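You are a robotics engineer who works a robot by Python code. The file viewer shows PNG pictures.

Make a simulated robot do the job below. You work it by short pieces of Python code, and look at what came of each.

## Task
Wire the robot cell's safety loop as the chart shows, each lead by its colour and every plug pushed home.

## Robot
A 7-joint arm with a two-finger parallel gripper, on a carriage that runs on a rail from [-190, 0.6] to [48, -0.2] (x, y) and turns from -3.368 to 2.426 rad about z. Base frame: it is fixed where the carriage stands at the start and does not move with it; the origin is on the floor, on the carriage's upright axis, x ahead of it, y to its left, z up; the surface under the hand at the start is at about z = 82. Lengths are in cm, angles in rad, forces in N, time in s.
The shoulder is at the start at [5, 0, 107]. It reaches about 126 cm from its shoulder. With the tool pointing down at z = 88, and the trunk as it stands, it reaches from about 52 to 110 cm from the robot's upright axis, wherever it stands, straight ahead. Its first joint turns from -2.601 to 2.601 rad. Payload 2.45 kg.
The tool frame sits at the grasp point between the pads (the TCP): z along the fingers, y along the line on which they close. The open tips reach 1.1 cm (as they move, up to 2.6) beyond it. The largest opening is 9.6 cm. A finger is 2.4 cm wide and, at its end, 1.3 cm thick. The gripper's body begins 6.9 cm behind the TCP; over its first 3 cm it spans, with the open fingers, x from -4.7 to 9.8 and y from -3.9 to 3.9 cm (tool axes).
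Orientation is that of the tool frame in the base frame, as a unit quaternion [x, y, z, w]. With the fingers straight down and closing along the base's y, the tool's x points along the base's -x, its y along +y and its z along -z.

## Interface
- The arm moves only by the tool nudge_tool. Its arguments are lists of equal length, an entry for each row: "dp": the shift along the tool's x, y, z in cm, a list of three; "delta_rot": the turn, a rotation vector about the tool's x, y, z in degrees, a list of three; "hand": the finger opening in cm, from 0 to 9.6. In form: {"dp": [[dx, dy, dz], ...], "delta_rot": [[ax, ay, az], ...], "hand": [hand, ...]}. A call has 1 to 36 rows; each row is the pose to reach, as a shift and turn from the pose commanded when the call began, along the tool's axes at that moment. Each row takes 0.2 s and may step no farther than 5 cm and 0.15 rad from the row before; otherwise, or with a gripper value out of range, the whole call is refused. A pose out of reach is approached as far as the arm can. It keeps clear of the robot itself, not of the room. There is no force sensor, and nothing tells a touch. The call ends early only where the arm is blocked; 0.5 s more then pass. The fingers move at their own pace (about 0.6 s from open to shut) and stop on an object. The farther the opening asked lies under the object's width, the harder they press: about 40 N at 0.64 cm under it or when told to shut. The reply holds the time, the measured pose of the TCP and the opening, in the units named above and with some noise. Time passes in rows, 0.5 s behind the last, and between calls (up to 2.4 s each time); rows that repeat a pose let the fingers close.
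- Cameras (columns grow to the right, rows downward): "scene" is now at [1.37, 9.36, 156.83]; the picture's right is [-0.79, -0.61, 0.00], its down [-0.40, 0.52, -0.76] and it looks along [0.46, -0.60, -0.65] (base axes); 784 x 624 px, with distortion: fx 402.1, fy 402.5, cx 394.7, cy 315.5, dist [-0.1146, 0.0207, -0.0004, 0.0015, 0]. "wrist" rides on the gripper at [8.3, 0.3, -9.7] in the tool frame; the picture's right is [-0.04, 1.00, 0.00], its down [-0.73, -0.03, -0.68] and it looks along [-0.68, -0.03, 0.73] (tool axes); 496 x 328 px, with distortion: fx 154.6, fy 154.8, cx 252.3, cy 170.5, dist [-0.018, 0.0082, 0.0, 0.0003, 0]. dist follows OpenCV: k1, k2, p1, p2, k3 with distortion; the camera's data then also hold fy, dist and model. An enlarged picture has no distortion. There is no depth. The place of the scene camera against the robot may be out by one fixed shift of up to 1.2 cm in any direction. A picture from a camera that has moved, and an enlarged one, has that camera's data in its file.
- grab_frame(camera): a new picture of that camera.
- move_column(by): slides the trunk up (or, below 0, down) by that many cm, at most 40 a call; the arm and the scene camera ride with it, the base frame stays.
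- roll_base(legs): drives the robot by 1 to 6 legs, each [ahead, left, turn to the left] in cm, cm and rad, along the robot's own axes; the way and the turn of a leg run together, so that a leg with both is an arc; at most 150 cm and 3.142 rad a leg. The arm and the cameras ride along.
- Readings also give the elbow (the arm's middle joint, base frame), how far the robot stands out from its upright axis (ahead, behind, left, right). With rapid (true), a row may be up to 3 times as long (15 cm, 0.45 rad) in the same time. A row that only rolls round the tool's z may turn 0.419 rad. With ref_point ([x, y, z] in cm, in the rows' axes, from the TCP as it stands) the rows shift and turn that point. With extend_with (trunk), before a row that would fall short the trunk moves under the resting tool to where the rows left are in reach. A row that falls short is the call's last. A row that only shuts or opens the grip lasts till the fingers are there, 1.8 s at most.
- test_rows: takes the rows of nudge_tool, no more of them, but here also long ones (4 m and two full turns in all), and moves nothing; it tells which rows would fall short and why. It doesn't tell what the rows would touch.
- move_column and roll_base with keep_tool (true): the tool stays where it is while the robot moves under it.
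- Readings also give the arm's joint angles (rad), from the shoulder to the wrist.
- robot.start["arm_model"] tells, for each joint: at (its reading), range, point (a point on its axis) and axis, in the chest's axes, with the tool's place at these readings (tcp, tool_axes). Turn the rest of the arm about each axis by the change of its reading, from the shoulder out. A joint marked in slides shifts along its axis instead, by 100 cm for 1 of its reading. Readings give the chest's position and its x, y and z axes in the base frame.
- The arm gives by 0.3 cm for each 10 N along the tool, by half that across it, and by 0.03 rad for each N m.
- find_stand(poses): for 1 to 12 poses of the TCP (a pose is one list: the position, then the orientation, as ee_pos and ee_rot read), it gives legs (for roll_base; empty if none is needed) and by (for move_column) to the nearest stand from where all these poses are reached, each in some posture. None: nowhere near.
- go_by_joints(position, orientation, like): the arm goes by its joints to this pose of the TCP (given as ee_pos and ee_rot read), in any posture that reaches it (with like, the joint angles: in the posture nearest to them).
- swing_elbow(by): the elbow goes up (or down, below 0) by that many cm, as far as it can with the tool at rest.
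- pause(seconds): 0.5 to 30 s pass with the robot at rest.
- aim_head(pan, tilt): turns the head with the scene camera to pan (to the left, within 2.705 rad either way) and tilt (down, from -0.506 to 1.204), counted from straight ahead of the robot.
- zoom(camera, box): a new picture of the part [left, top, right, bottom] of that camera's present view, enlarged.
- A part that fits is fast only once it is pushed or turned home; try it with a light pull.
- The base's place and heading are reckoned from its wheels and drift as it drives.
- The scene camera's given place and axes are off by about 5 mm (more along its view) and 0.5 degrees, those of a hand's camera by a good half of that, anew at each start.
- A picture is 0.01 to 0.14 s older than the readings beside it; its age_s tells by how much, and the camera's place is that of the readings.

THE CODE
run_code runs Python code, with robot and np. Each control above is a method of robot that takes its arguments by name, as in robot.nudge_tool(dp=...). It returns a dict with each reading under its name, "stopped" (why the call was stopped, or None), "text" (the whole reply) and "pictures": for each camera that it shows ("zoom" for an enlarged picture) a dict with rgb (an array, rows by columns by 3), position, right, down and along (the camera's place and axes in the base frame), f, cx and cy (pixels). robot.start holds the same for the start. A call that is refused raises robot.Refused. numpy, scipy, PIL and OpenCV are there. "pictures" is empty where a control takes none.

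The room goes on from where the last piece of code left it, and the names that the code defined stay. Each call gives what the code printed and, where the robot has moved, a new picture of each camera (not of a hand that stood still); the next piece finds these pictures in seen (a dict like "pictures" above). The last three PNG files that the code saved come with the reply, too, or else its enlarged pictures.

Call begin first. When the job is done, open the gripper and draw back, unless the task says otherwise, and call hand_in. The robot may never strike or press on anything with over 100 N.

Request:
begin()

```text
The code runs in /workdir/runs/start0.
t: 0.0
ee_pos: [40.96, -81.61, 120.12]
ee_rot: [0.0, 1.0, 0.0, 0.0]
width: 9.6
joint angles: [1.155, 1.943, 0.227, 0.271, 0.0, -1.943, -1.155]
elbow: [37.18, -73.13, 138.4]
trunk travel left (down, up): [-57.5, 13.5]
robot x, y, heading: [0.01, 0.1, -0.001]
stands out: [69.0, 211.0, 25.5, 88.6]
chest position: [-0.02, 0.04, 106.99]
chest axes: [[1.0, 0.0, 0.0], [0.0, 1.0, 0.0], [0.0, 0.0, 1.0]]
head pan, tilt: [-0.915, 0.712]
at 0 s; pictures: scene, wrist
```

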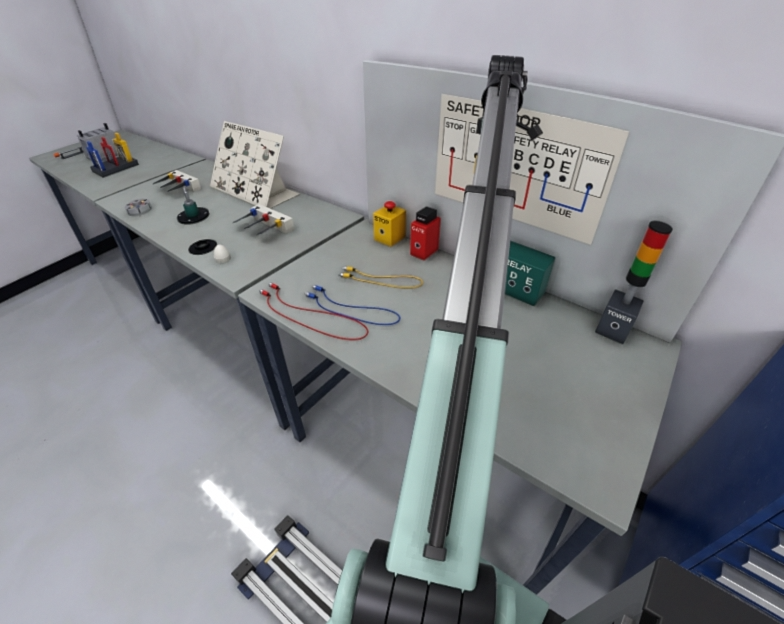

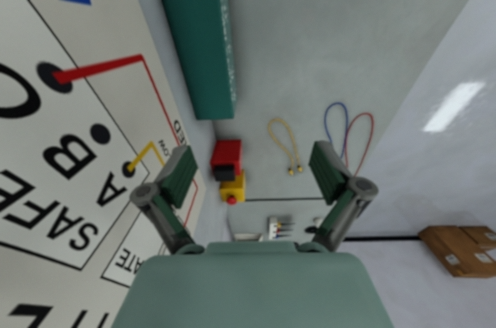

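```python
import json
s=robot.start
print(s.keys())
for k,v in s.items():
    if k!='pictures': print(k,v)
for c,p in s['pictures'].items():
    print(c,{k:(v if k!='rgb' else v.shape) for k,v in p.items()})
print([m for m in dir(robot) if not m.startswith('_')])
r=robot.zoom(camera='scene',box=[420,80,650,260])
r=robot.zoom(camera='scene',box=[240,190,450,355])
r=robot.zoom(camera='scene',box=[490,200,690,360])
print(r['text'])
```

```text
dict_keys(['stopped', 'text', 't', 'ee_pos', 'ee_rot', 'width', 'joint angles', 'elbow', 'trunk travel left (down, up)', 'robot x, y, heading', 'stands out', 'chest position', 'chest axes', 'head pan, tilt', 'pictures', 'arm_model'])
stopped None
text t: 0.0
ee_pos: [40.96, -81.61, 120.12]
ee_rot: [0.0, 1.0, 0.0, 0.0]
width: 9.6
joint angles: [1.155, 1.943, 0.227, 0.271, 0.0, -1.943, -1.155]
elbow: [37.18, -73.13, 138.4]
trunk travel left (down, up): [-57.5, 13.5]
robot x, y, heading: [0.01, 0.1, -0.001]
stands out: [69.0, 211.0, 25.5, 88.6]
chest position: [-0.02, 0.04, 106.99]
chest axes: [[1.0, 0.0, 0.0], [0.0, 1.0, 0.0], [0.0, 0.0, 1.0]]
head pan, tilt: [-0.915, 0.712]
t 0.0
ee_pos [40.96, -81.61, 120.12]
ee_rot [0.0, 1.0, 0.0, 0.0]
width 9.6
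joint angles [1.155, 1.943, 0.227, 0.271, 0.0, -1.943, -1.155]
elbow [37.18, -73.13, 138.4]
trunk travel left (down, up) [-57.5, 13.5]
robot x, y, heading [0.01, 0.1, -0.001]
stands out [69.0, 211.0, 25.5, 88.6]
chest position [-0.02, 0.04, 106.99]
chest axes [[1.0, 0.0, 0.0], [0.0, 1.0, 0.0], [0.0, 0.0, 1.0]]
head pan, tilt [-0.915, 0.712]
arm_model {'at': [1.15628, 1.94238, 0.22742, 0.27, 0.0, -1.94238, -1.15611], 'range': [[-2.56563, 2.56563], [0.66323, 2.40855], [0.0, 0.29671], [0.0, 0.29671], [-2.86234, 2.86234], [-2.00713, 2.00713], [-3.00197, 3.00197]], 'point': [[5.0, 0.0, -13.0], [5.0, 0.0, 0.0], [26.29, -48.38, 20.6], [37.17, -73.11, 31.14], [37.17, -73.11, 31.14], [40.93, -81.64, 34.77], [40.93, -81.64, 28.27]], 'axis': [[0.0, 0.0, -1.0], [-0.9153, -0.4028, 0.0], [0.3753, -0.8528, 0.3632], [0.3753, -0.8528, 0.3632], [0.3753, -0.8528, 0.3632], [-0.9153, -0.4028, 0.0001], [0.0, -0.0001, -1.0]], 'slides': [False, False, True, True, False, False, False], 'tcp': [40.93, -81.64, 13.11], 'tool_axes': [[-1.0, 0.0001, 0.0], [0.0001, 1.0, -0.0001], [0.0, -0.0001, -1.0]]}
scene {'position': array([  1.37,   9.36, 156.83]), 'right': array([-0.7928, -0.6095,  0.    ]), 'down': array([-0.3981,  0.5178, -0.7572]), 'along': array([ 0.4615, -0.6003, -0.6531]), 'f': 402.1, 'cx': 394.7, 'cy': 315.5, 'fy': 402.5, 'dist': array([-0.1146,  0.0207, -0.0004,  0.0015,  0.    ]), 'model': 'radial', 'age_s': 0.054, 'rgb': (624, 784, 3)}
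wrist {'position': array([ 32.68, -81.33, 129.75]), 'right': array([ 4.060e-02,  9.992e-01, -4.000e-04]), 'down': array([ 0.7343, -0.0295,  0.6782]), 'along': array([ 0.6776, -0.0277, -0.7349]), 'f': 154.6, 'cx': 252.3, 'cy': 170.5, 'fy': 154.8, 'dist': array([-0.018 ,  0.0082,  0.    ,  0.0003,  0.    ]), 'model': 'radial', 'age_s': 0.047, 'rgb': (328, 496, 3)}
['Refused', 'start']
3.55 times; it has an f, cx and cy of its own
at 0 s; pictures: 002_zoom.png, 003_zoom.png, 004_zoom.png
```

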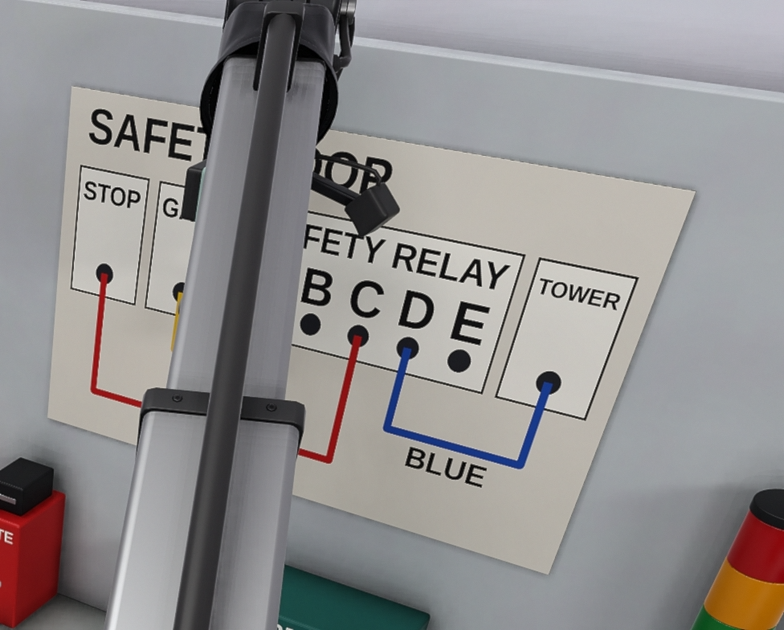

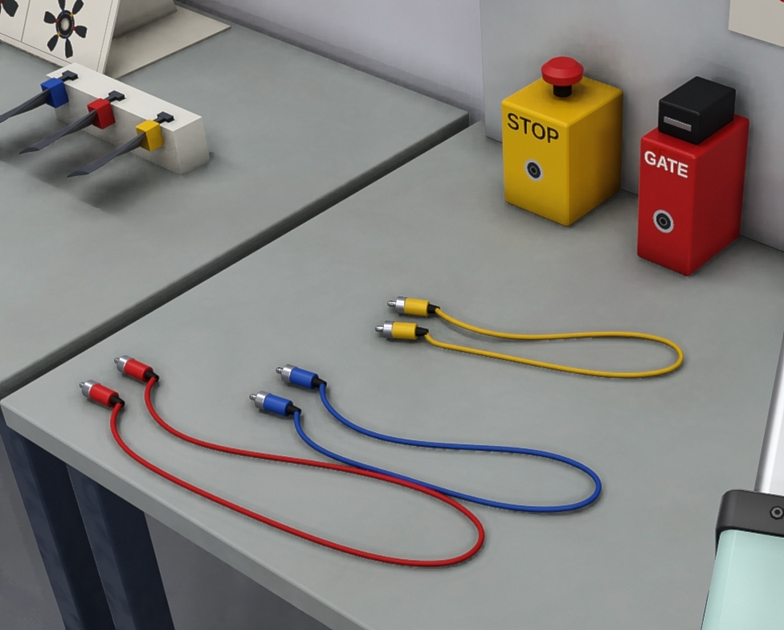

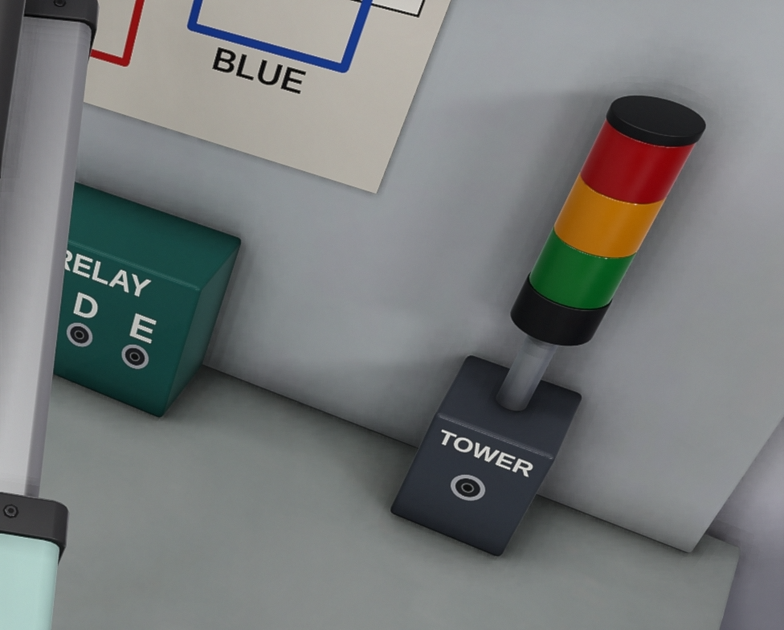

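```python
import numpy as np, cv2
from scipy.spatial.transform import Rotation as Rot
from PIL import Image
np.set_printoptions(precision=2,suppress=True,linewidth=150)
def ray(p,u,v):
    f=p['f'];fy=p.get('fy',f)
    K=np.array([[f,0,p['cx']],[0,fy,p['cy']],[0,0,1.]])
    if p.get('dist') is not None:
        x,y=cv2.undistortPointsIter(np.array([[[u,v]]],float),K,np.array(p['dist'],float),None,None,(3,100,1e-9))[0,0]
    else: x,y=(u-p['cx'])/f,(v-p['cy'])/fy
    d=np.array(p['along'])+x*np.array(p['right'])+y*np.array(p['down'])
    return np.array(p['position'],float),d/np.linalg.norm(d)
def hit(p,u,v,val,ax=2):
    o,d=ray(p,u,v); return o+d*(val-o[ax])/d[ax]
def proj(p,X):
    X=np.atleast_2d(np.array(X,float))-p['position']
    c=np.stack([X@p['right'],X@p['down'],X@p['along']],1)
    f=p['f'];fy=p.get('fy',f)
    K=np.array([[f,0,p['cx']],[0,fy,p['cy']],[0,0,1.]])
    dist=np.array(p['dist'],float) if p.get('dist') is not None else np.zeros(5)
    return cv2.projectPoints(c,np.zeros(3),np.zeros(3),K,dist)[0][:,0]
def tri(rays):
    A=np.zeros((3,3));b=np.zeros(3)
    for o,d in rays:
        M=np.eye(3)-np.outer(d,d);A+=M;b+=M@o
    X=np.linalg.solve(A,b)
    return X,[np.linalg.norm(np.cross(X-o,d)) for o,d in rays]
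S0=robot.start['pictures']['scene'];W0=robot.start['pictures']['wrist']
for n,(u,v) in dict(tabFL=(241,298),tabFR=(626,531),tabBR=(680,340),tabBL=(366,218),stopbase=(392,246),gatebase=(424,260),relayR=(535,306),towerbase=(622,342),red1=(264,292),red2=(276,286),blue1=(312,295),blue2=(319,288),yel1=(346,275),yel2=(350,269)).items():
    print(n,hit(S0,u,v,82))
print(tri([ray(S0,390,205),ray(W0,232,200)]))
print(tri([ray(S0,350,269),ray(W0,291,171)]))
print(tri([ray(S0,530,170),ray(W0,54,77)]))
print(r['pictures']['zoom'].keys())
```

```text
tabFL [ 96.53 -37.23  82.  ]
tabFR [-16.29 -37.24  82.  ]
tabBR [-15.64 -99.82  82.  ]
tabBL [ 99.75 -99.73  82.  ]
stopbase [ 78.19 -88.97  82.  ]
gatebase [ 63.95 -88.38  82.  ]
relayR [ 23.86 -88.21  82.  ]
towerbase [ -1.82 -88.5   82.  ]
red1 [ 93.19 -43.53  82.  ]
red2 [ 92.61 -47.87  82.  ]
blue1 [ 80.05 -51.63  82.  ]
blue2 [ 80.9  -55.43  82.  ]
yel1 [ 78.97 -65.7   82.  ]
yel2 [ 80.27 -69.04  82.  ]
(array([ 79.86, -90.79,  95.76]), [np.float64(0.9387250330040746), np.float64(0.9387250330040614)])
(array([ 77.55, -67.01,  83.38]), [np.float64(0.8730259901407502), np.float64(0.8730259901407389)])
(array([ 34.84, -92.63, 119.32]), [np.float64(0.6509168179498827), np.float64(0.6509168179498791)])
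dict_keys(['position', 'right', 'down', 'along', 'f', 'cx', 'cy', 'age_s', 'rgb'])
at 0 s; pictures: none, as the robot has not moved
```

```python
ST={'last':robot.start}
def upd(r):
    if 'ee_pos' in r: ST['last']=r
    return r
def cur():
    r=ST['last']; return np.array(r['ee_pos'],float),Rot.from_quat(r['ee_rot'])
ST['hand']=9.6
def Rtool(yaw_deg,tilt_deg=0):
    # yaw: direction (deg, in base xy) in which the held plug points (= tool -x when tilt 0); tilt leans the fingers toward that direction
    a=np.radians(yaw_deg);t=np.radians(tilt_deg)
    fwd=np.array([np.cos(a),np.sin(a),0]);up=np.array([0,0,1.])
    z=-up*np.cos(t)+fwd*np.sin(t); x=-fwd*np.cos(t)-up*np.sin(t); y=np.cross(z,x)
    return Rot.from_matrix(np.stack([x,y,z],1))
def rows_to(P,R,step=3.0,rstep=0.1,p0=None,R0=None,ease=True):
    if p0 is None: p0,R0=cur()
    d=R0.inv().apply(np.array(P,float)-p0); rv=(R0.inv()*R).as_rotvec()
    n=int(max(1,np.ceil(np.linalg.norm(d)/step),np.ceil(np.linalg.norm(rv)/rstep)))
    s=np.arange(1,n+1)/n
    return [list(map(float,d*k)) for k in s],[list(map(float,np.degrees(rv*k))) for k in s]
def brief(r):
    print('t',r['t'],'pos',r['ee_pos'],'rot',r['ee_rot'],'w',r['width'],'q',r['joint angles'],'stopped',r['stopped'])
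def move(P,R=None,hand=None,step=3.0,rstep=0.1,quiet=False,**kw):
    if hand is not None: ST['hand']=hand
    if R is None: R=cur()[1]
    while True:
        dp,dr=rows_to(P,R,step,rstep)
        more=len(dp)>36
        dp,dr=dp[:36],dr[:36]
        r=upd(robot.nudge_tool(dp=dp,delta_rot=dr,hand=[ST['hand']]*len(dp),**kw))
        if not more or r['stopped']: break
    if not quiet or r['stopped']: brief(r)
    return r
def test(P,R):
    dp,dr=rows_to(P,R,10,0.3)
    r=robot.test_rows(dp=dp,delta_rot=dr,hand=[ST['hand']]*len(dp)); print(r['text']); return r
print(Rtool(0).as_quat())
r=move([41,-60,118],Rtool(0))
test([41,-60,112],Rtool(-90,20))
print(r['text'])
```

```text
[-0.  1.  0.  0.]
t 2.2 pos [40.89, -60.04, 118.04] rot [0.0, 1.0, -0.001, 0.0] w 9.6 q [1.031, 2.007, 0.136, 0.176, -0.002, -2.005, -1.031] stopped None
every row is in reach
t: 2.2
ee_pos: [40.89, -60.04, 118.04]
ee_rot: [0.0, 1.0, -0.001, 0.0]
width: 9.6
joint angles: [1.031, 2.007, 0.136, 0.176, -0.002, -2.005, -1.031]
elbow: [36.35, -52.54, 135.18]
joints allow a turn about the tool's z of: [4.014, -1.92]
trunk travel left (down, up): [-57.5, 13.5]
robot x, y, heading: [0.01, 0.1, -0.001]
stands out: [69.0, 211.0, 25.5, 67.0]
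chest position: [-0.02, 0.03, 106.99]
chest axes: [[1.0, 0.0, 0.0], [0.0, 1.0, 0.0001], [0.0, -0.0001, 1.0]]
head pan, tilt: [-0.916, 0.712]
at 2 s; pictures: scene, wrist
```

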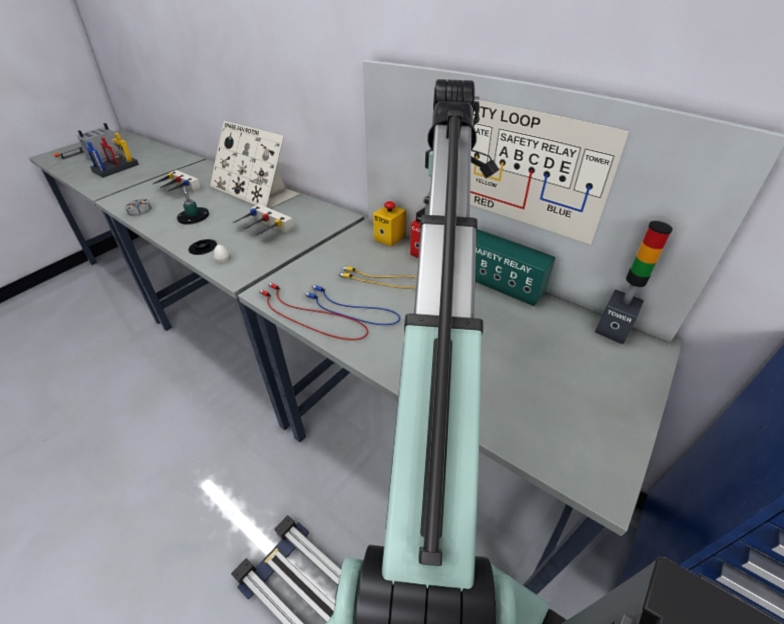

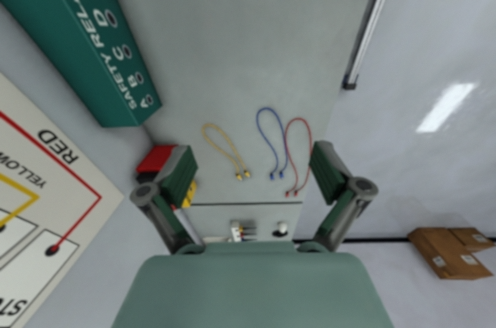

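```python
r=move([15,-62,105],Rtool(-90,25))
Z=robot.zoom(camera='scene',box=[420,80,650,260])
Z=robot.zoom(camera='scene',box=[360,190,570,320])
```

```text
t 6.2 pos [15.06, -61.92, 104.99] rot [0.69, 0.691, -0.154, 0.153] w 9.6 q [1.381, 1.888, 0.033, 0.072, -0.08, -1.457, 0.178] stopped None
at 6 s; pictures: scene, wrist, 009_zoom.png, 010_zoom.png
```

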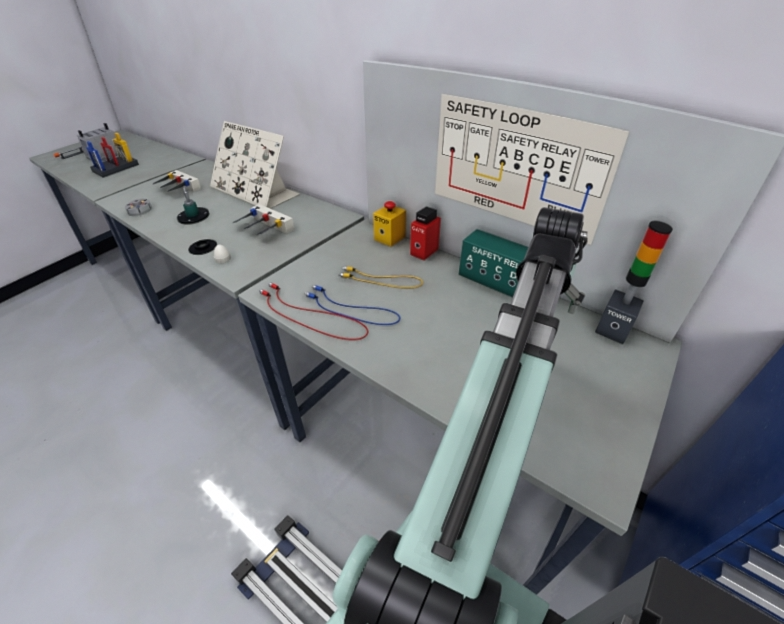

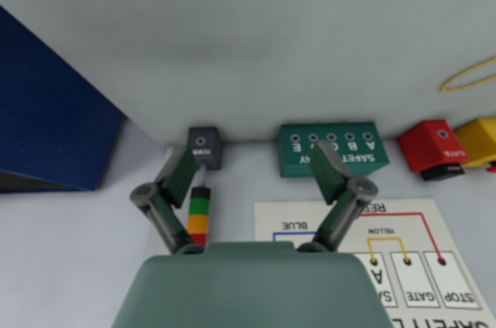

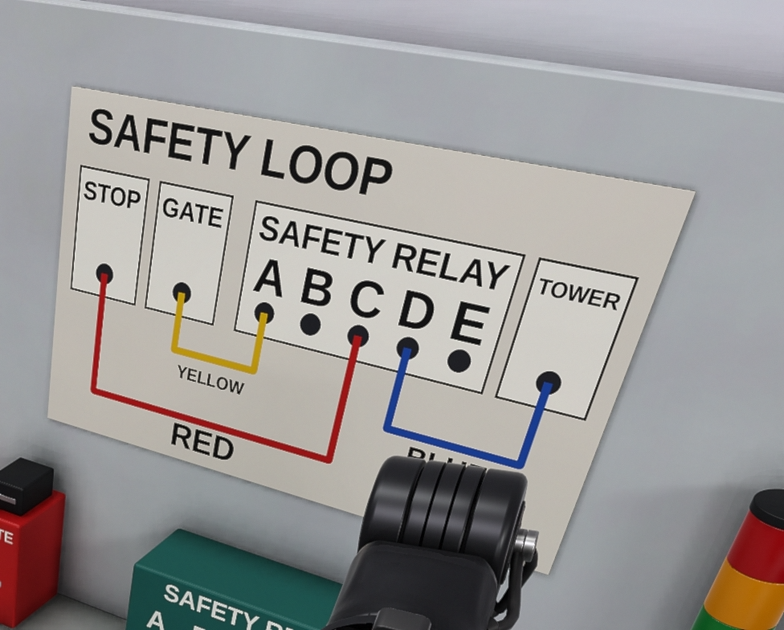

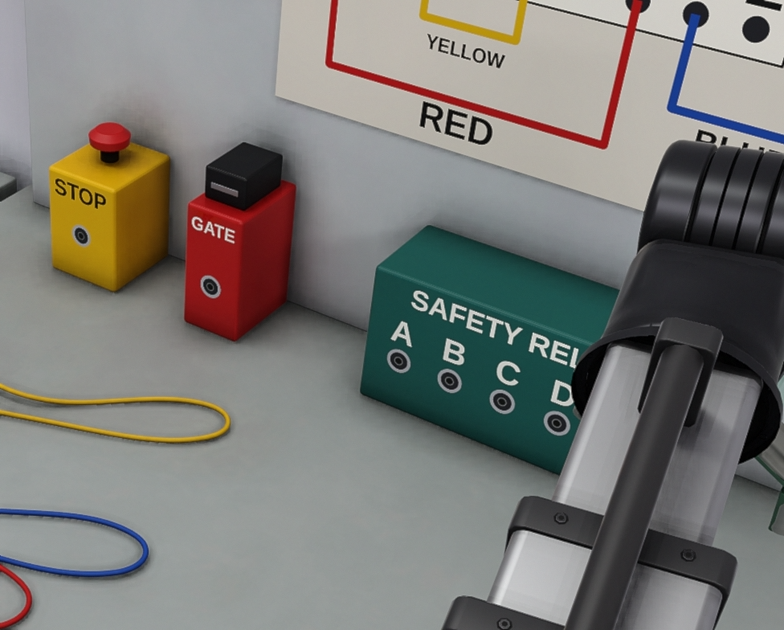

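```python
r=upd(robot.roll_base(legs=[[30,0,0]]));print(r['text'])
r=move([38,-70,97],Rtool(-90,25))
r=upd(robot.aim_head(pan=-1.3,tilt=0.7))
def wz(box=None,cam='wrist'):
    z=robot.zoom(camera=cam,box=box)['pictures']['zoom']; return z
def show(p,name,flip=True,scale=1):
    im=p['rgb'] if isinstance(p,dict) else p
    if flip: im=im[::-1,::-1]
    im=Image.fromarray(np.ascontiguousarray(im))
    if scale!=1: im=im.resize((int(im.width*scale),int(im.height*scale)),Image.LANCZOS)
    im.save(name)
z=wz([170,70,335,180]);print(z['rgb'].shape,z['f'],z['cx'],z['cy'],z['along'],z['position'])
```

```text
t: 8.3
ee_pos: [44.34, -62.13, 105.0]
ee_rot: [0.691, 0.69, -0.155, 0.152]
width: 9.6
joint angles: [1.381, 1.888, 0.033, 0.072, -0.082, -1.457, 0.178]
elbow: [42.38, -43.55, 121.47]
trunk travel left (down, up): [-57.5, 13.5]
robot x, y, heading: [29.38, -0.17, -0.005]
stands out: [39.6, 240.4, 25.5, 63.5]
chest position: [29.42, -0.02, 107.05]
chest axes: [[1.0, -0.0037, 0.0], [0.0037, 1.0, 0.0002], [0.0, -0.0002, 1.0]]
head pan, tilt: [-0.916, 0.712]
t 9.9 pos [38.15, -70.02, 97.1] rot [0.69, 0.69, -0.154, 0.153] w 9.6 q [1.508, 1.73, 0.061, 0.096, -0.028, -1.293, 0.059] stopped None
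(324, 496, 3) 452.4 247.5 296.2 [-0.03 -0.93 -0.38] [ 38.58 -58.54 102.37]
at 11 s; pictures: scene, wrist, 015_zoom.png
```

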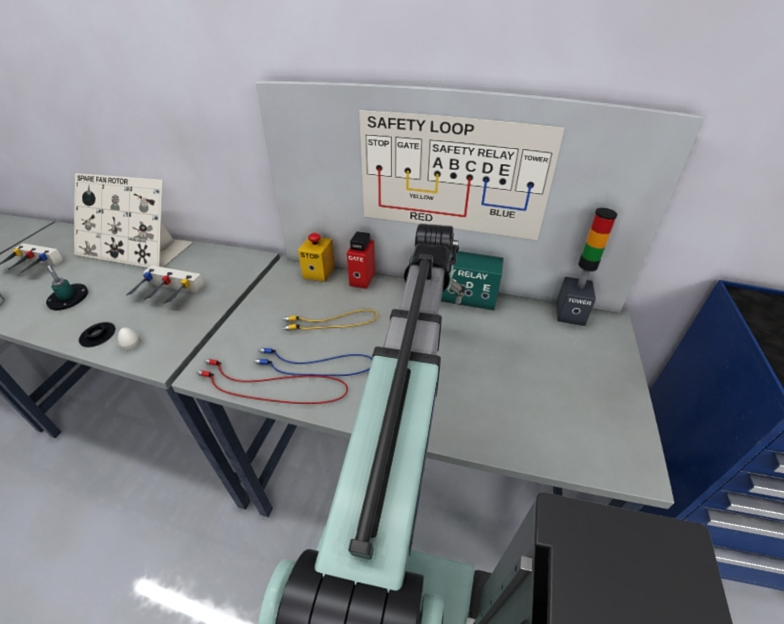

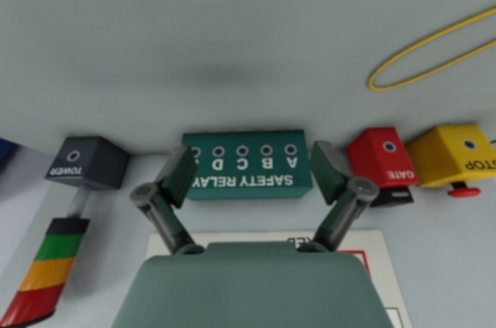

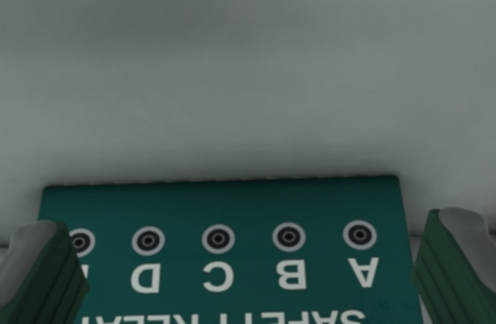

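```python
W=seen['wrist'];S=seen['scene']
sock={}
for n,w,s in [('STOP',(470,145),(310,267)),('GATE',(389,147),(356,275)),('D',(219,152),(469,292)),('TOWER',(73,156),(575,311))]:
    X,e=tri([ray(W,*w),ray(S,*s)]);print(n,X,e);sock[n]=X
for n,w in dict(A=(291,149),B=(267,150),C=(243,151),D=(219,152)).items(): print(n,hit(W,*w,-87.5,1))
z=wz([230,125,312,179]);show(z,'a.png',True,1.5)
z=robot.zoom(camera='scene',box=[185,300,315,404])['pictures']['zoom'];show(z,'b.png',False)
z=robot.zoom(camera='scene',box=[270,290,400,394])['pictures']['zoom'];show(z,'c.png',False)
```

```text
STOP [ 81.51 -87.21  87.04] [np.float64(0.5642868512410162), np.float64(0.5642868512410364)]
GATE [ 66.28 -87.63  86.54] [np.float64(0.4604403911656129), np.float64(0.46044039116563074)]
D [ 31.19 -86.95  87.16] [np.float64(0.7030856330732621), np.float64(0.7030856330732772)]
TOWER [  2.02 -84.97  88.1 ] [np.float64(0.6246702576947263), np.float64(0.6246702576947396)]
A [ 46.04 -87.5   85.91]
B [ 40.95 -87.5   85.98]
C [ 35.82 -87.5   86.05]
D [ 30.66 -87.5   86.11]
at 11 s; pictures: a.png, b.png, c.png
```

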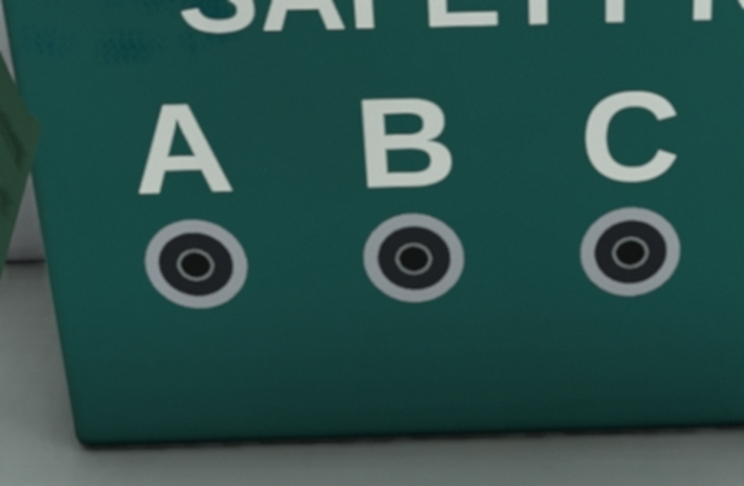

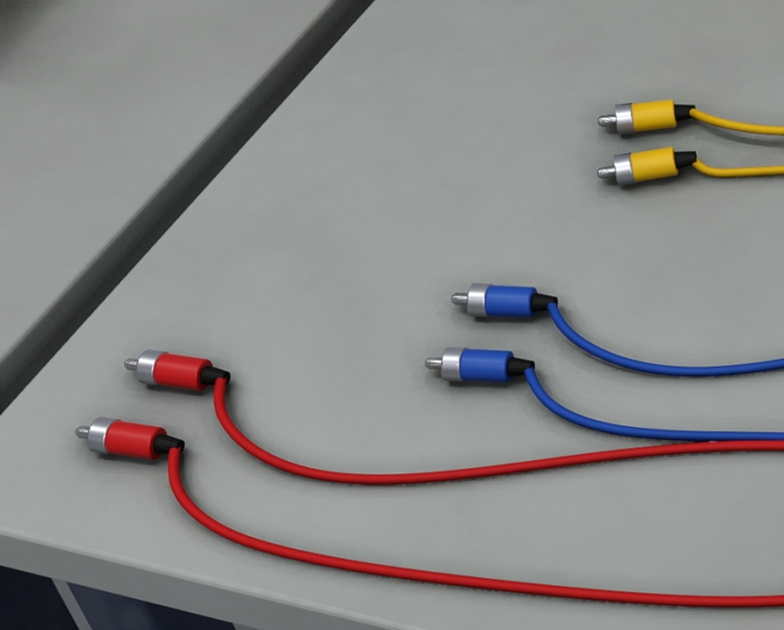

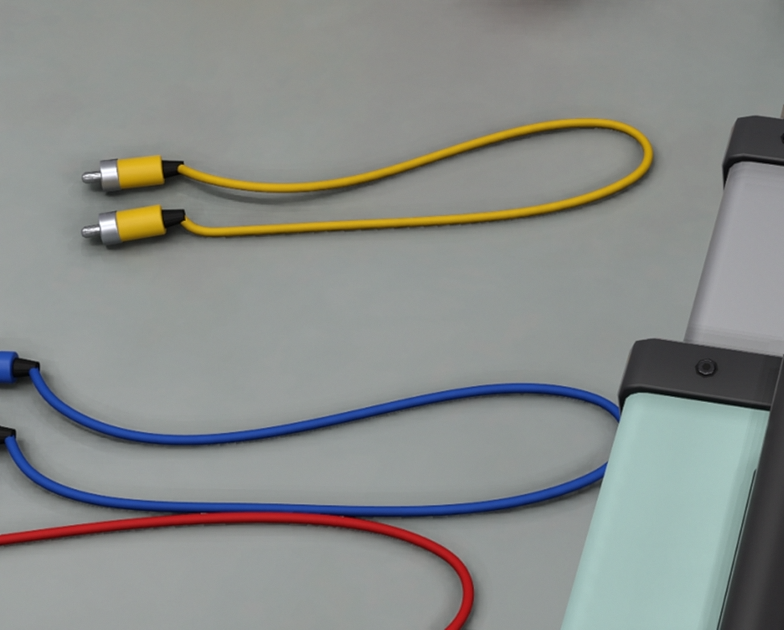

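```python
from scipy.optimize import least_squares
from scipy import ndimage as ndi
sock={'STOP':[81.5,-87.2,86.3],'GATE':[66.3,-87.3,86.3],'A':[45.9,-87.2,86.2],'B':[40.9,-87.2,86.2],'C':[35.9,-87.2,86.2],'D':[30.8,-87.2,86.2],'E':[25.8,-87.2,86.2],'TOWER':[0.8,-87.2,86.3]}
sock={k:np.array(v) for k,v in sock.items()}
def zoom_at(cam,full,X,half=41):
    u,v=proj(full,X)[0];H,Wd=full['rgb'].shape[:2]
    hw=half;hh=half*H/Wd
    if not(0<u<Wd and 0<v<H): return None
    l=int(np.clip(u-hw,0,Wd-2*hw));t=int(np.clip(v-hh,0,H-2*hh))
    return robot.zoom(camera=cam,box=[l,t,int(l+2*hw),int(t+2*hh)])['pictures']['zoom']
def rectify(p,C,half=2.5,res=0.025):
    n=int(2*half/res)+1;g=np.linspace(-half,half,n)
    gx,gz=np.meshgrid(-g,-g)
    X=np.stack([C[0]+gx,np.full_like(gx,C[1]),C[2]+gz],-1).reshape(-1,3)
    uv=proj(p,X).reshape(n,n,2).astype(np.float32)
    return cv2.remap(p['rgb'],uv[...,0],uv[...,1],cv2.INTER_LINEAR),g
def find_sock(p,C,half=2.6):
    im,g=rectify(p,C,half);gray=im.astype(np.float32).min(2)
    best=None
    for sc in (0.92,0.96,1.0,1.04,1.08):
        n=48;yy,xx=np.mgrid[-n:n+1,-n:n+1]*0.025/sc;rr=np.hypot(xx,yy)
        T=np.where(rr<0.33,0.05,np.where(rr<0.40,0.55,np.where(rr<0.82,0.2,1.0))).astype(np.float32)
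        T=cv2.GaussianBlur(T,(0,0),1.5);M=(rr<1.05).astype(np.float32)
        res=cv2.matchTemplate(gray,T,cv2.TM_CCOEFF_NORMED,mask=M);res=np.nan_to_num(res,nan=0,posinf=0,neginf=0)
        j,i=np.unravel_index(res.argmax(),res.shape)
        if best is None or res[j,i]>best[0]:
            di=dj=0
            if 0<i<res.shape[1]-1 and 0<j<res.shape[0]-1:
                di=0.5*(res[j,i-1]-res[j,i+1])/(res[j,i-1]-2*res[j,i]+res[j,i+1]);dj=0.5*(res[j-1,i]-res[j+1,i])/(res[j-1,i]-2*res[j,i]+res[j+1,i])
            best=(res[j,i],i+di+n,j+dj+n,sc)
    s,i,j,sc=best
    X=np.array([C[0]-(g[0]+i*0.025),C[1],C[2]-(g[0]+j*0.025)])
    return X,s,sc,im
OBS=[]
def observe(names,store=True,verbose=True):
    full=robot.grab_frame(camera='wrist')['pictures']['wrist'];out={}
    for n in names:
        if np.linalg.norm(sock[n]-full['position'])>48: continue
        z=zoom_at('wrist',full,sock[n])
        if z is None: continue
        X,s,sc,im=find_sock(z,sock[n])
        if verbose: print('  ',n,X,round(float(s),2),sc)
        if s>0.75:
            o=dict(n=n,z=z,uv=proj(z,X)[0],X=X,s=s,ee=cur(),k=ST['last']['t'])
            out[n]=o
            if store: OBS.append(o)
    return out
o=observe(list(sock))
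for P,yaw,tilt in [([36,-76,92],-90,25),([46,-76,93],-110,15),([28,-76,93],-70,15),([36,-74,100],-90,0),([36,-72,91],-90,35)]:
    move(P,Rtool(yaw,tilt));upd(robot.pause(seconds=0.5));observe(list(sock))
```

```text
GATE [ 66.43 -87.3   86.19] 0.98 1.04
   A [ 45.87 -87.2   86.19] 0.98 1.04
   B [ 40.79 -87.2   86.18] 0.98 1.04
   C [ 35.69 -87.2   86.17] 0.98 1.04
   D [ 30.59 -87.2   86.15] 0.98 1.04
   E [ 25.49 -87.2   86.14] 0.65 1.04
t 12.3 pos [35.99, -75.9, 91.97] rot [0.691, 0.69, -0.15, 0.155] w 9.6 q [1.548, 1.639, 0.087, 0.122, -0.002, -1.203, 0.019] stopped None
   GATE [ 66.97 -87.3   86.29] 0.97 1.04
   A [ 46.68 -87.2   84.92] 0.36 1.08
   B [ 40.86 -87.2   86.26] 0.97 1.08
   C [ 35.67 -87.2   86.26] 0.97 1.08
   D [ 30.45 -87.2   86.24] 0.98 1.08
   E [ 24.82 -87.2   84.8 ] 0.36 1.0
   TOWER [  0.62 -87.2   87.7 ] 0.44 0.92
t 14.8 pos [45.99, -75.79, 93.03] rot [0.812, 0.57, -0.107, 0.072] w 9.6 q [1.379, 1.667, 0.113, 0.148, -0.136, -1.445, 0.536] stopped None
   GATE [ 66.2  -87.3   86.15] 0.97 1.08
   A [ 45.17 -87.2   86.14] 0.98 1.08
   B [ 39.94 -87.2   86.13] 0.98 1.08
   C [ 34.69 -87.2   86.1 ] 0.98 1.08
   D [ 29.44 -87.2   86.09] 0.98 1.08
   E [ 25.18 -87.2   87.4 ] 0.36 0.92
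t 17.1 pos [27.9, -76.25, 92.97] rot [0.566, 0.814, -0.074, 0.11] w 9.6 q [1.688, 1.667, 0.112, 0.145, 0.126, -1.431, -0.478] stopped None
   A [ 46.8 -87.2  87.6] 0.28 0.92
   B [ 41.53 -87.2   86.22] 0.97 1.04
   C [ 36.38 -87.2   86.21] 0.97 1.04
   D [ 31.2  -87.2   86.21] 0.97 1.04
   E [ 26.02 -87.2   86.19] 0.97 1.08
t 19.1 pos [36.15, -73.79, 99.89] rot [0.707, 0.707, -0.003, 0.001] w 9.6 q [1.543, 1.766, 0.129, 0.161, -0.003, -1.761, 0.023] stopped None
   GATE [ 66.79 -87.3   85.7 ] 0.98 1.04
   A [ 45.93 -87.2   85.7 ] 0.98 1.04
   B [ 40.76 -87.2   85.69] 0.98 1.04
   C [ 35.58 -87.2   85.67] 0.98 1.04
   D [ 30.38 -87.2   85.64] 0.98 1.04
   E [ 25.19 -87.2   85.63] 0.97 1.08
   TOWER [ -0.32 -87.2   87.04] 0.3 0.96
t 21.4 pos [35.89, -72.0, 91.15] rot [0.675, 0.674, -0.21, 0.214] w 9.6 q [1.545, 1.602, 0.052, 0.084, -0.009, -0.993, 0.024] stopped None
   GATE [ 66.69 -87.3   86.51] 0.97 1.04
   A [ 46.05 -87.2   86.5 ] 0.63 1.04
   B [ 40.94 -87.2   86.5 ] 0.98 1.04
   C [ 35.83 -87.2   86.5 ] 0.98 1.04
   D [ 30.7  -87.2   86.49] 0.98 1.04
   E [ 25.62 -87.2   86.48] 0.62 1.0
   TOWER [  0.58 -87.2   86.89] 0.46 1.08
at 22 s; pictures: scene, wrist, 071_zoom.png, 072_zoom.png, 073_zoom.png
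```

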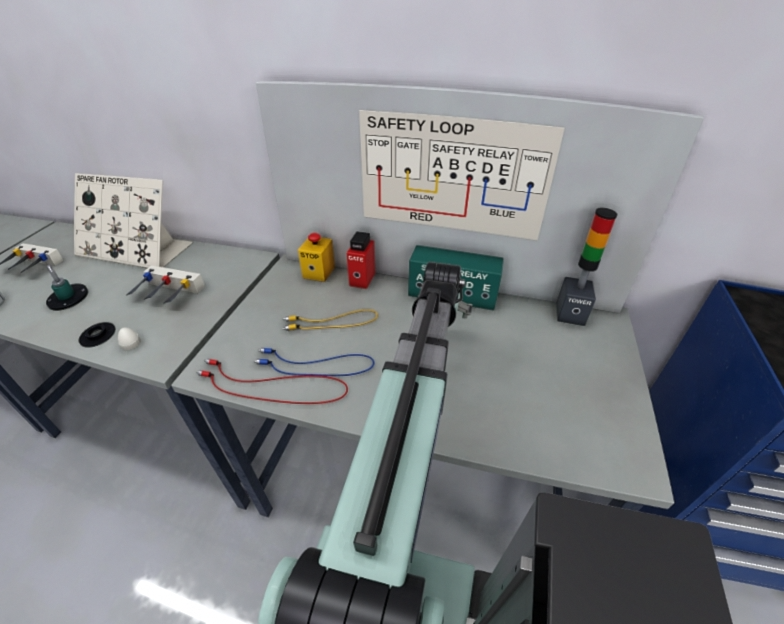

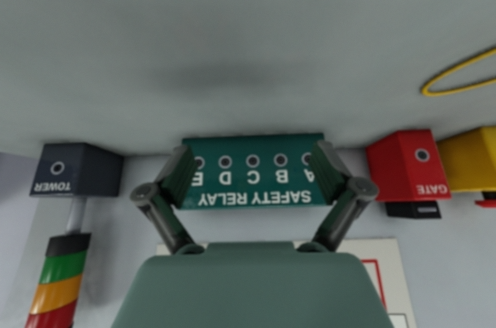

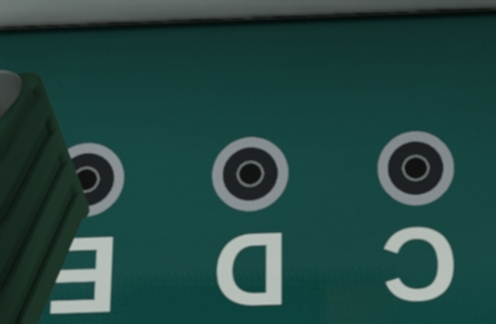

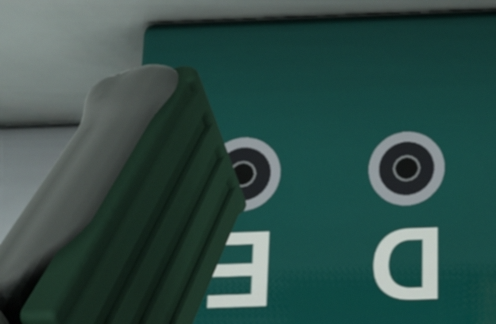

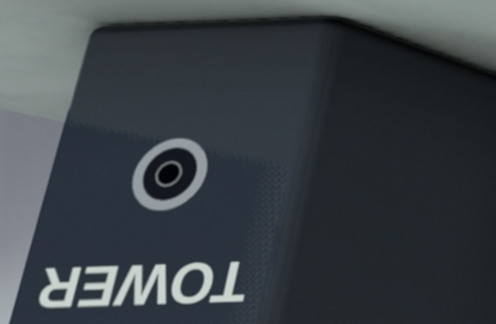

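```python
def camR(p): return np.stack([p['right'],p['down'],p['along']],1)
HE=np.zeros(6)
def corr(p,he=None):
    he=HE if he is None else he
    q=dict(p);R=camR(p);u,_,vt=np.linalg.svd(R);R=u@vt
    R2=R@Rot.from_rotvec(he[:3]).as_matrix()
    q['position']=np.array(p['position'])+R@he[3:];q['right'],q['down'],q['along']=R2.T
    return q
def bundle(obs,verbose=True):
    names=sorted({o['n'] for o in obs});ks=sorted({o['k'] for o in obs})
    def res(x):
        he=x[:6];out=[he[:3]/0.006,he[3:]/0.3]
        P=x[6:6+3*len(names)].reshape(-1,3);E=x[6+3*len(names):].reshape(-1,6)
        out.append((E[:,:3]/0.002).ravel());out.append((E[:,3:]/0.04).ravel())
        out.append(((P-np.array([sock[n] for n in names]))/5).ravel())
        for o in obs:
            q=corr(o['z'],he+E[ks.index(o['k'])]);c=(P[names.index(o['n'])]-q['position'])@camR(q)
            out.append((np.array([q['cx'],q['cy']])+q['f']*c[:2]/c[2]-o['uv'])/0.8)
        return np.concatenate(out)
    x0=np.concatenate([HE]+[sock[n] for n in names]+[np.zeros(6*len(ks))])
    s=least_squares(res,x0,x_scale='jac');x=s.x
    cov=np.linalg.inv(s.jac.T@s.jac);sd=np.sqrt(np.diag(cov))
    if verbose:
        print('cost',s.cost,len(s.fun),'he rot deg',np.degrees(x[:3]),'t',x[3:6],'sd',np.degrees(sd[:3]),sd[3:6])
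        for i,n in enumerate(names): print(n,x[6+3*i:9+3*i],sd[6+3*i:9+3*i],sum(o['n']==n for o in obs))
        E=x[6+3*len(names):].reshape(-1,6);print('pose err rms',np.degrees(E[:,:3].std(0)),E[:,3:].std(0),'pix',s.fun[-2*len(obs):].std()*0.8)
    return x[:6],{n:x[6+3*i:9+3*i] for i,n in enumerate(names)}
he,sk=bundle(OBS);sock.update(sk)
W=robot.grab_frame(camera='wrist')['pictures']['wrist']
y0=sock['C'][1]
sock['TOWER']=hit(W,57,167,y0,1);sock['STOP']=np.array([81,y0,87.8]);print(sock)
for P,yaw,tilt in [([12,-74,97],-110,15),([2,-75,92],-90,25),([3,-73,99],-90,0)]:
    move(P,Rtool(yaw,tilt));upd(robot.pause(seconds=0.5));observe(list(sock))
```

```text
cost 9.580103202223773 116 he rot deg [-0.04 -0.05  0.08] t [0.35 0.22 0.54] sd [0.22 0.19 0.24] [0.19 0.15 0.2 ]
A [ 45.67 -86.2   87.14] [0.17 0.11 0.14] 3
B [ 40.86 -86.18  87.13] [0.16 0.1  0.14] 6
C [ 36.05 -86.16  87.13] [0.16 0.1  0.15] 6
D [ 31.24 -86.14  87.12] [0.15 0.11 0.16] 6
E [ 26.43 -86.11  87.11] [0.14 0.14 0.17] 2
GATE [ 65.   -86.27  87.19] [0.23 0.15 0.16] 5
pose err rms [0.05 0.09 0.01] [0.03 0.01 0.02] pix 0.16811108866364402
{'STOP': array([ 81.  , -86.16,  87.8 ]), 'GATE': array([ 65.  , -86.27,  87.19]), 'A': array([ 45.67, -86.2 ,  87.14]), 'B': array([ 40.86, -86.18,  87.13]), 'C': array([ 36.05, -86.16,  87.13]), 'D': array([ 31.24, -86.14,  87.12]), 'E': array([ 26.43, -86.11,  87.11]), 'TOWER': array([ -0.43, -86.16,  86.59])}
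t 24.2 pos [12.11, -73.89, 96.96] rot [0.811, 0.57, -0.107, 0.075] w 9.6 q [1.857, 1.723, 0.117, 0.147, -0.016, -1.461, 0.056] stopped None
   C [ 36.46 -86.16  86.77] 0.96 1.0
   D [ 31.53 -86.14  86.77] 0.97 1.0
   E [ 26.61 -86.11  86.76] 0.97 1.0
   TOWER [  0.35 -86.16  86.62] 0.98 1.0
t 26.1 pos [1.99, -74.94, 91.88] rot [0.691, 0.69, -0.151, 0.153] w 9.6 q [2.026, 1.634, 0.124, 0.152, 0.199, -1.246, -0.48] stopped None
   C [ 36.57 -86.16  86.89] 0.97 1.0
   D [ 31.65 -86.14  86.9 ] 0.97 1.0
   E [ 26.74 -86.11  86.9 ] 0.97 1.0
   TOWER [  0.61 -86.16  86.83] 0.97 1.0
t 28.0 pos [2.87, -73.09, 99.22] rot [0.706, 0.708, -0.005, 0.0] w 9.6 q [1.974, 1.745, 0.159, 0.187, -0.003, -1.738, -0.412] stopped None
   C [ 36.24 -86.16  86.92] 0.97 1.0
   D [ 31.35 -86.14  86.93] 0.97 1.0
   E [ 26.46 -86.11  86.94] 0.98 1.0
   TOWER [  0.5  -86.16  86.79] 0.98 1.0
at 29 s; pictures: scene, wrist, 094_zoom.png, 095_zoom.png, 096_zoom.png
```

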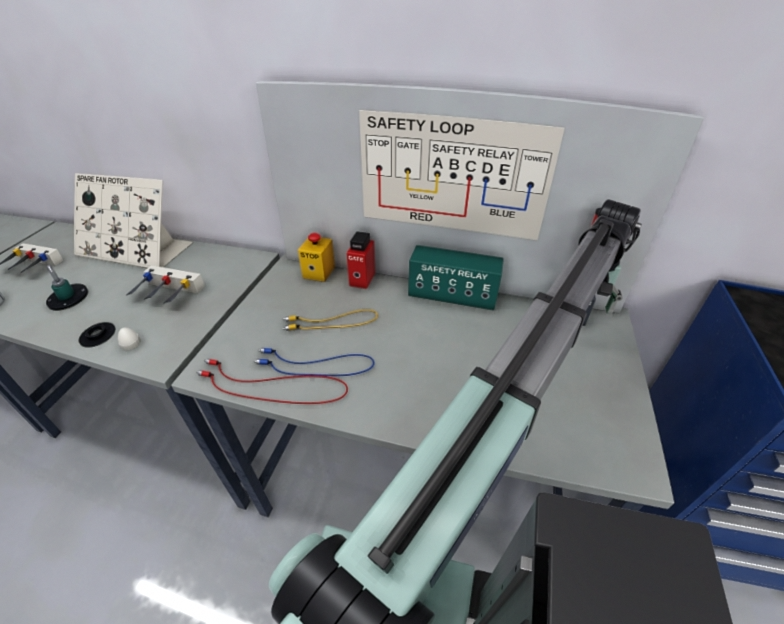

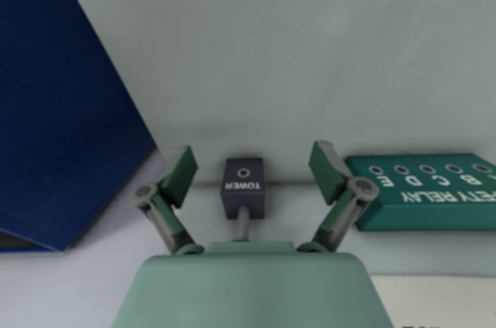

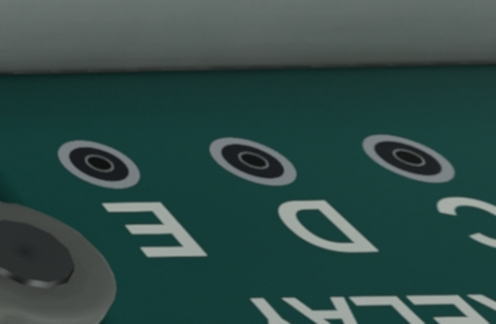

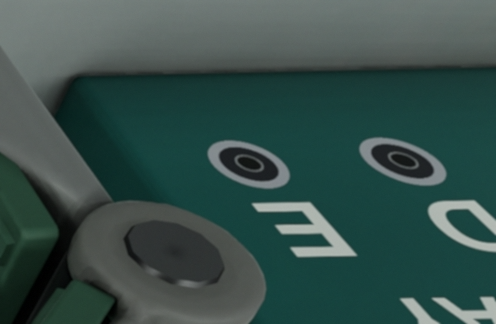

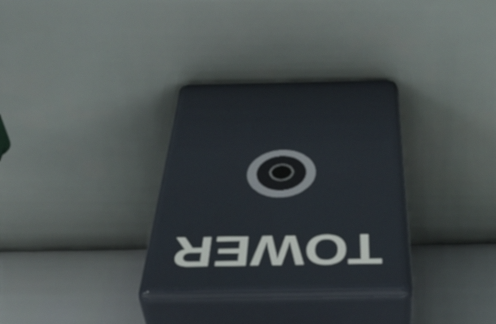

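```python
sock['STOP']=np.array([80,-86.3,87.5])
move([30,-68,100],Rtool(-90,10))
for P,yaw,tilt in [([58,-74,96],-60,15),([65,-76,92],-90,25),([80,-75,92],-90,25),([80,-72,99],-90,0),([78,-74,94],-130,15),([50,-72,94],-135,10),([25,-72,94],-45,10)]:
    move(P,Rtool(yaw,tilt),quiet=True);upd(robot.pause(seconds=0.5));o=observe(list(sock),verbose=False);print(P,list(o))
he,sk=bundle(OBS);sock.update(sk);HE=he
```

```text
t 31.0 pos [29.94, -68.12, 100.04] rot [0.706, 0.703, -0.06, 0.061] w 9.6 q [1.635, 1.789, 0.087, 0.113, 0.01, -1.618, -0.061] stopped None
[58, -74, 96] ['STOP', 'GATE', 'A', 'B', 'C']
[65, -76, 92] ['STOP', 'GATE', 'A', 'B', 'C', 'D']
[80, -75, 92] ['STOP', 'GATE', 'A']
[80, -72, 99] ['STOP', 'A']
[78, -74, 94] ['GATE', 'A']
[50, -72, 94] ['GATE', 'A', 'B', 'C', 'D', 'E']
[25, -72, 94] ['A', 'B', 'C', 'D']
cost 21.484567859486937 262 he rot deg [-0.05  0.17  0.  ] t [-0.01  0.14  0.6 ] sd [0.1  0.06 0.05] [0.05 0.09 0.06]
A [ 45.42 -86.16  87.06] [0.05 0.05 0.09] 10
B [ 40.61 -86.14  87.05] [0.05 0.05 0.09] 10
C [ 35.81 -86.14  87.05] [0.05 0.05 0.09] 13
D [ 31.   -86.13  87.04] [0.05 0.05 0.09] 12
E [ 26.2  -86.12  87.04] [0.05 0.05 0.09] 6
GATE [ 64.8  -86.18  87.1 ] [0.05 0.05 0.09] 10
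STOP [ 79.79 -86.22  87.12] [0.06 0.07 0.1 ] 4
TOWER [  0.7  -86.06  87.03] [0.06 0.1  0.11] 3
pose err rms [0.07 0.06 0.03] [0.03 0.02 0.02] pix 0.20977400211359423
at 50 s; pictures: scene, wrist, 150_zoom.png, 151_zoom.png, 152_zoom.png
```

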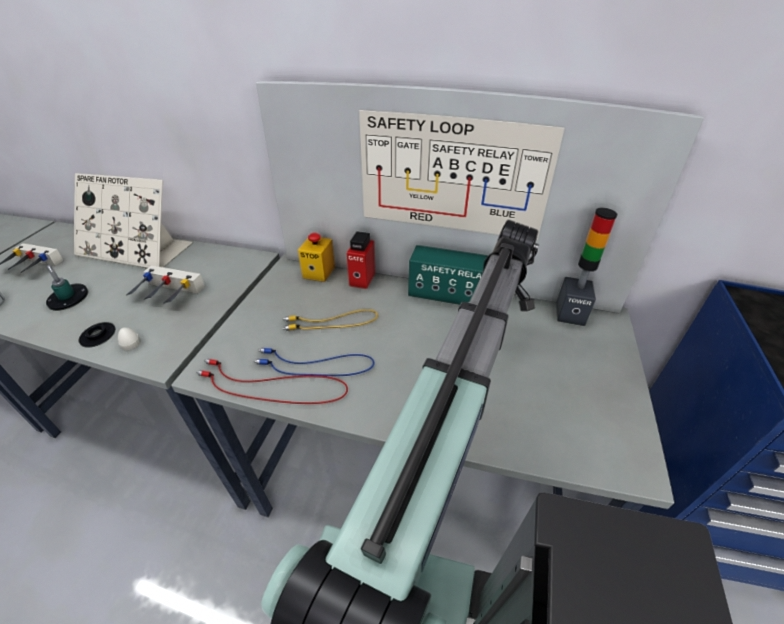

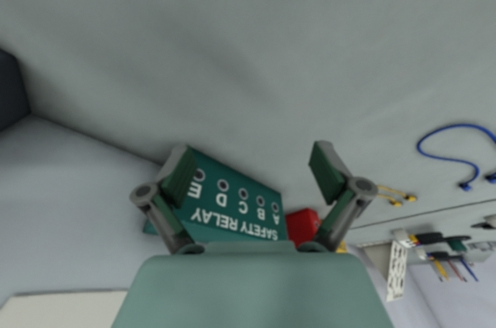

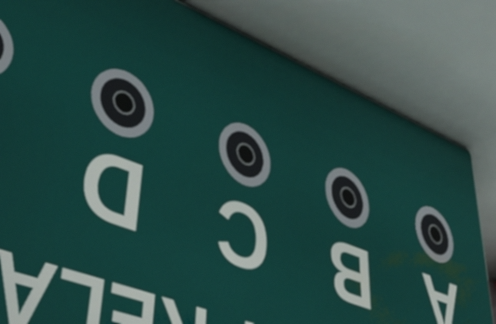

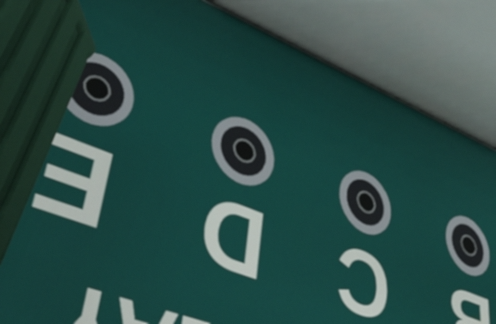

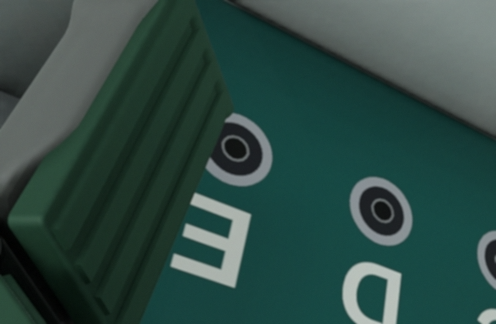

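```python
def grabw():
    return corr(robot.grab_frame(camera='wrist')['pictures']['wrist'])
def zw(X,half=41,full=None):
    full=full or grabw()
    return corr(zoom_at('wrist',full,X,half))
move([55,-66,98],Rtool(-20,10),hand=2.6,quiet=True)
move([78,-66,92],Rtool(10,0))
upd(robot.pause(seconds=0.5))
V1=zw([79,-66,82.8],41);show(V1,'a.png',True,2)
F1=zw(cur()[0]+[0,0,-2],50);show(F1,'b.png',True,2)
z=robot.zoom(camera='scene',box=[220,215,380,343])['pictures']['zoom'];show(z,'c.png',False)
```

```text
t 54.3 pos [78.05, -66.03, 91.99] rot [-0.086, 0.996, 0.001, -0.001] w 2.58 q [0.983, 1.656, 0.159, 0.175, -0.002, -1.656, -1.159] stopped None
at 55 s; pictures: scene, wrist, a.png, b.png, c.png
```

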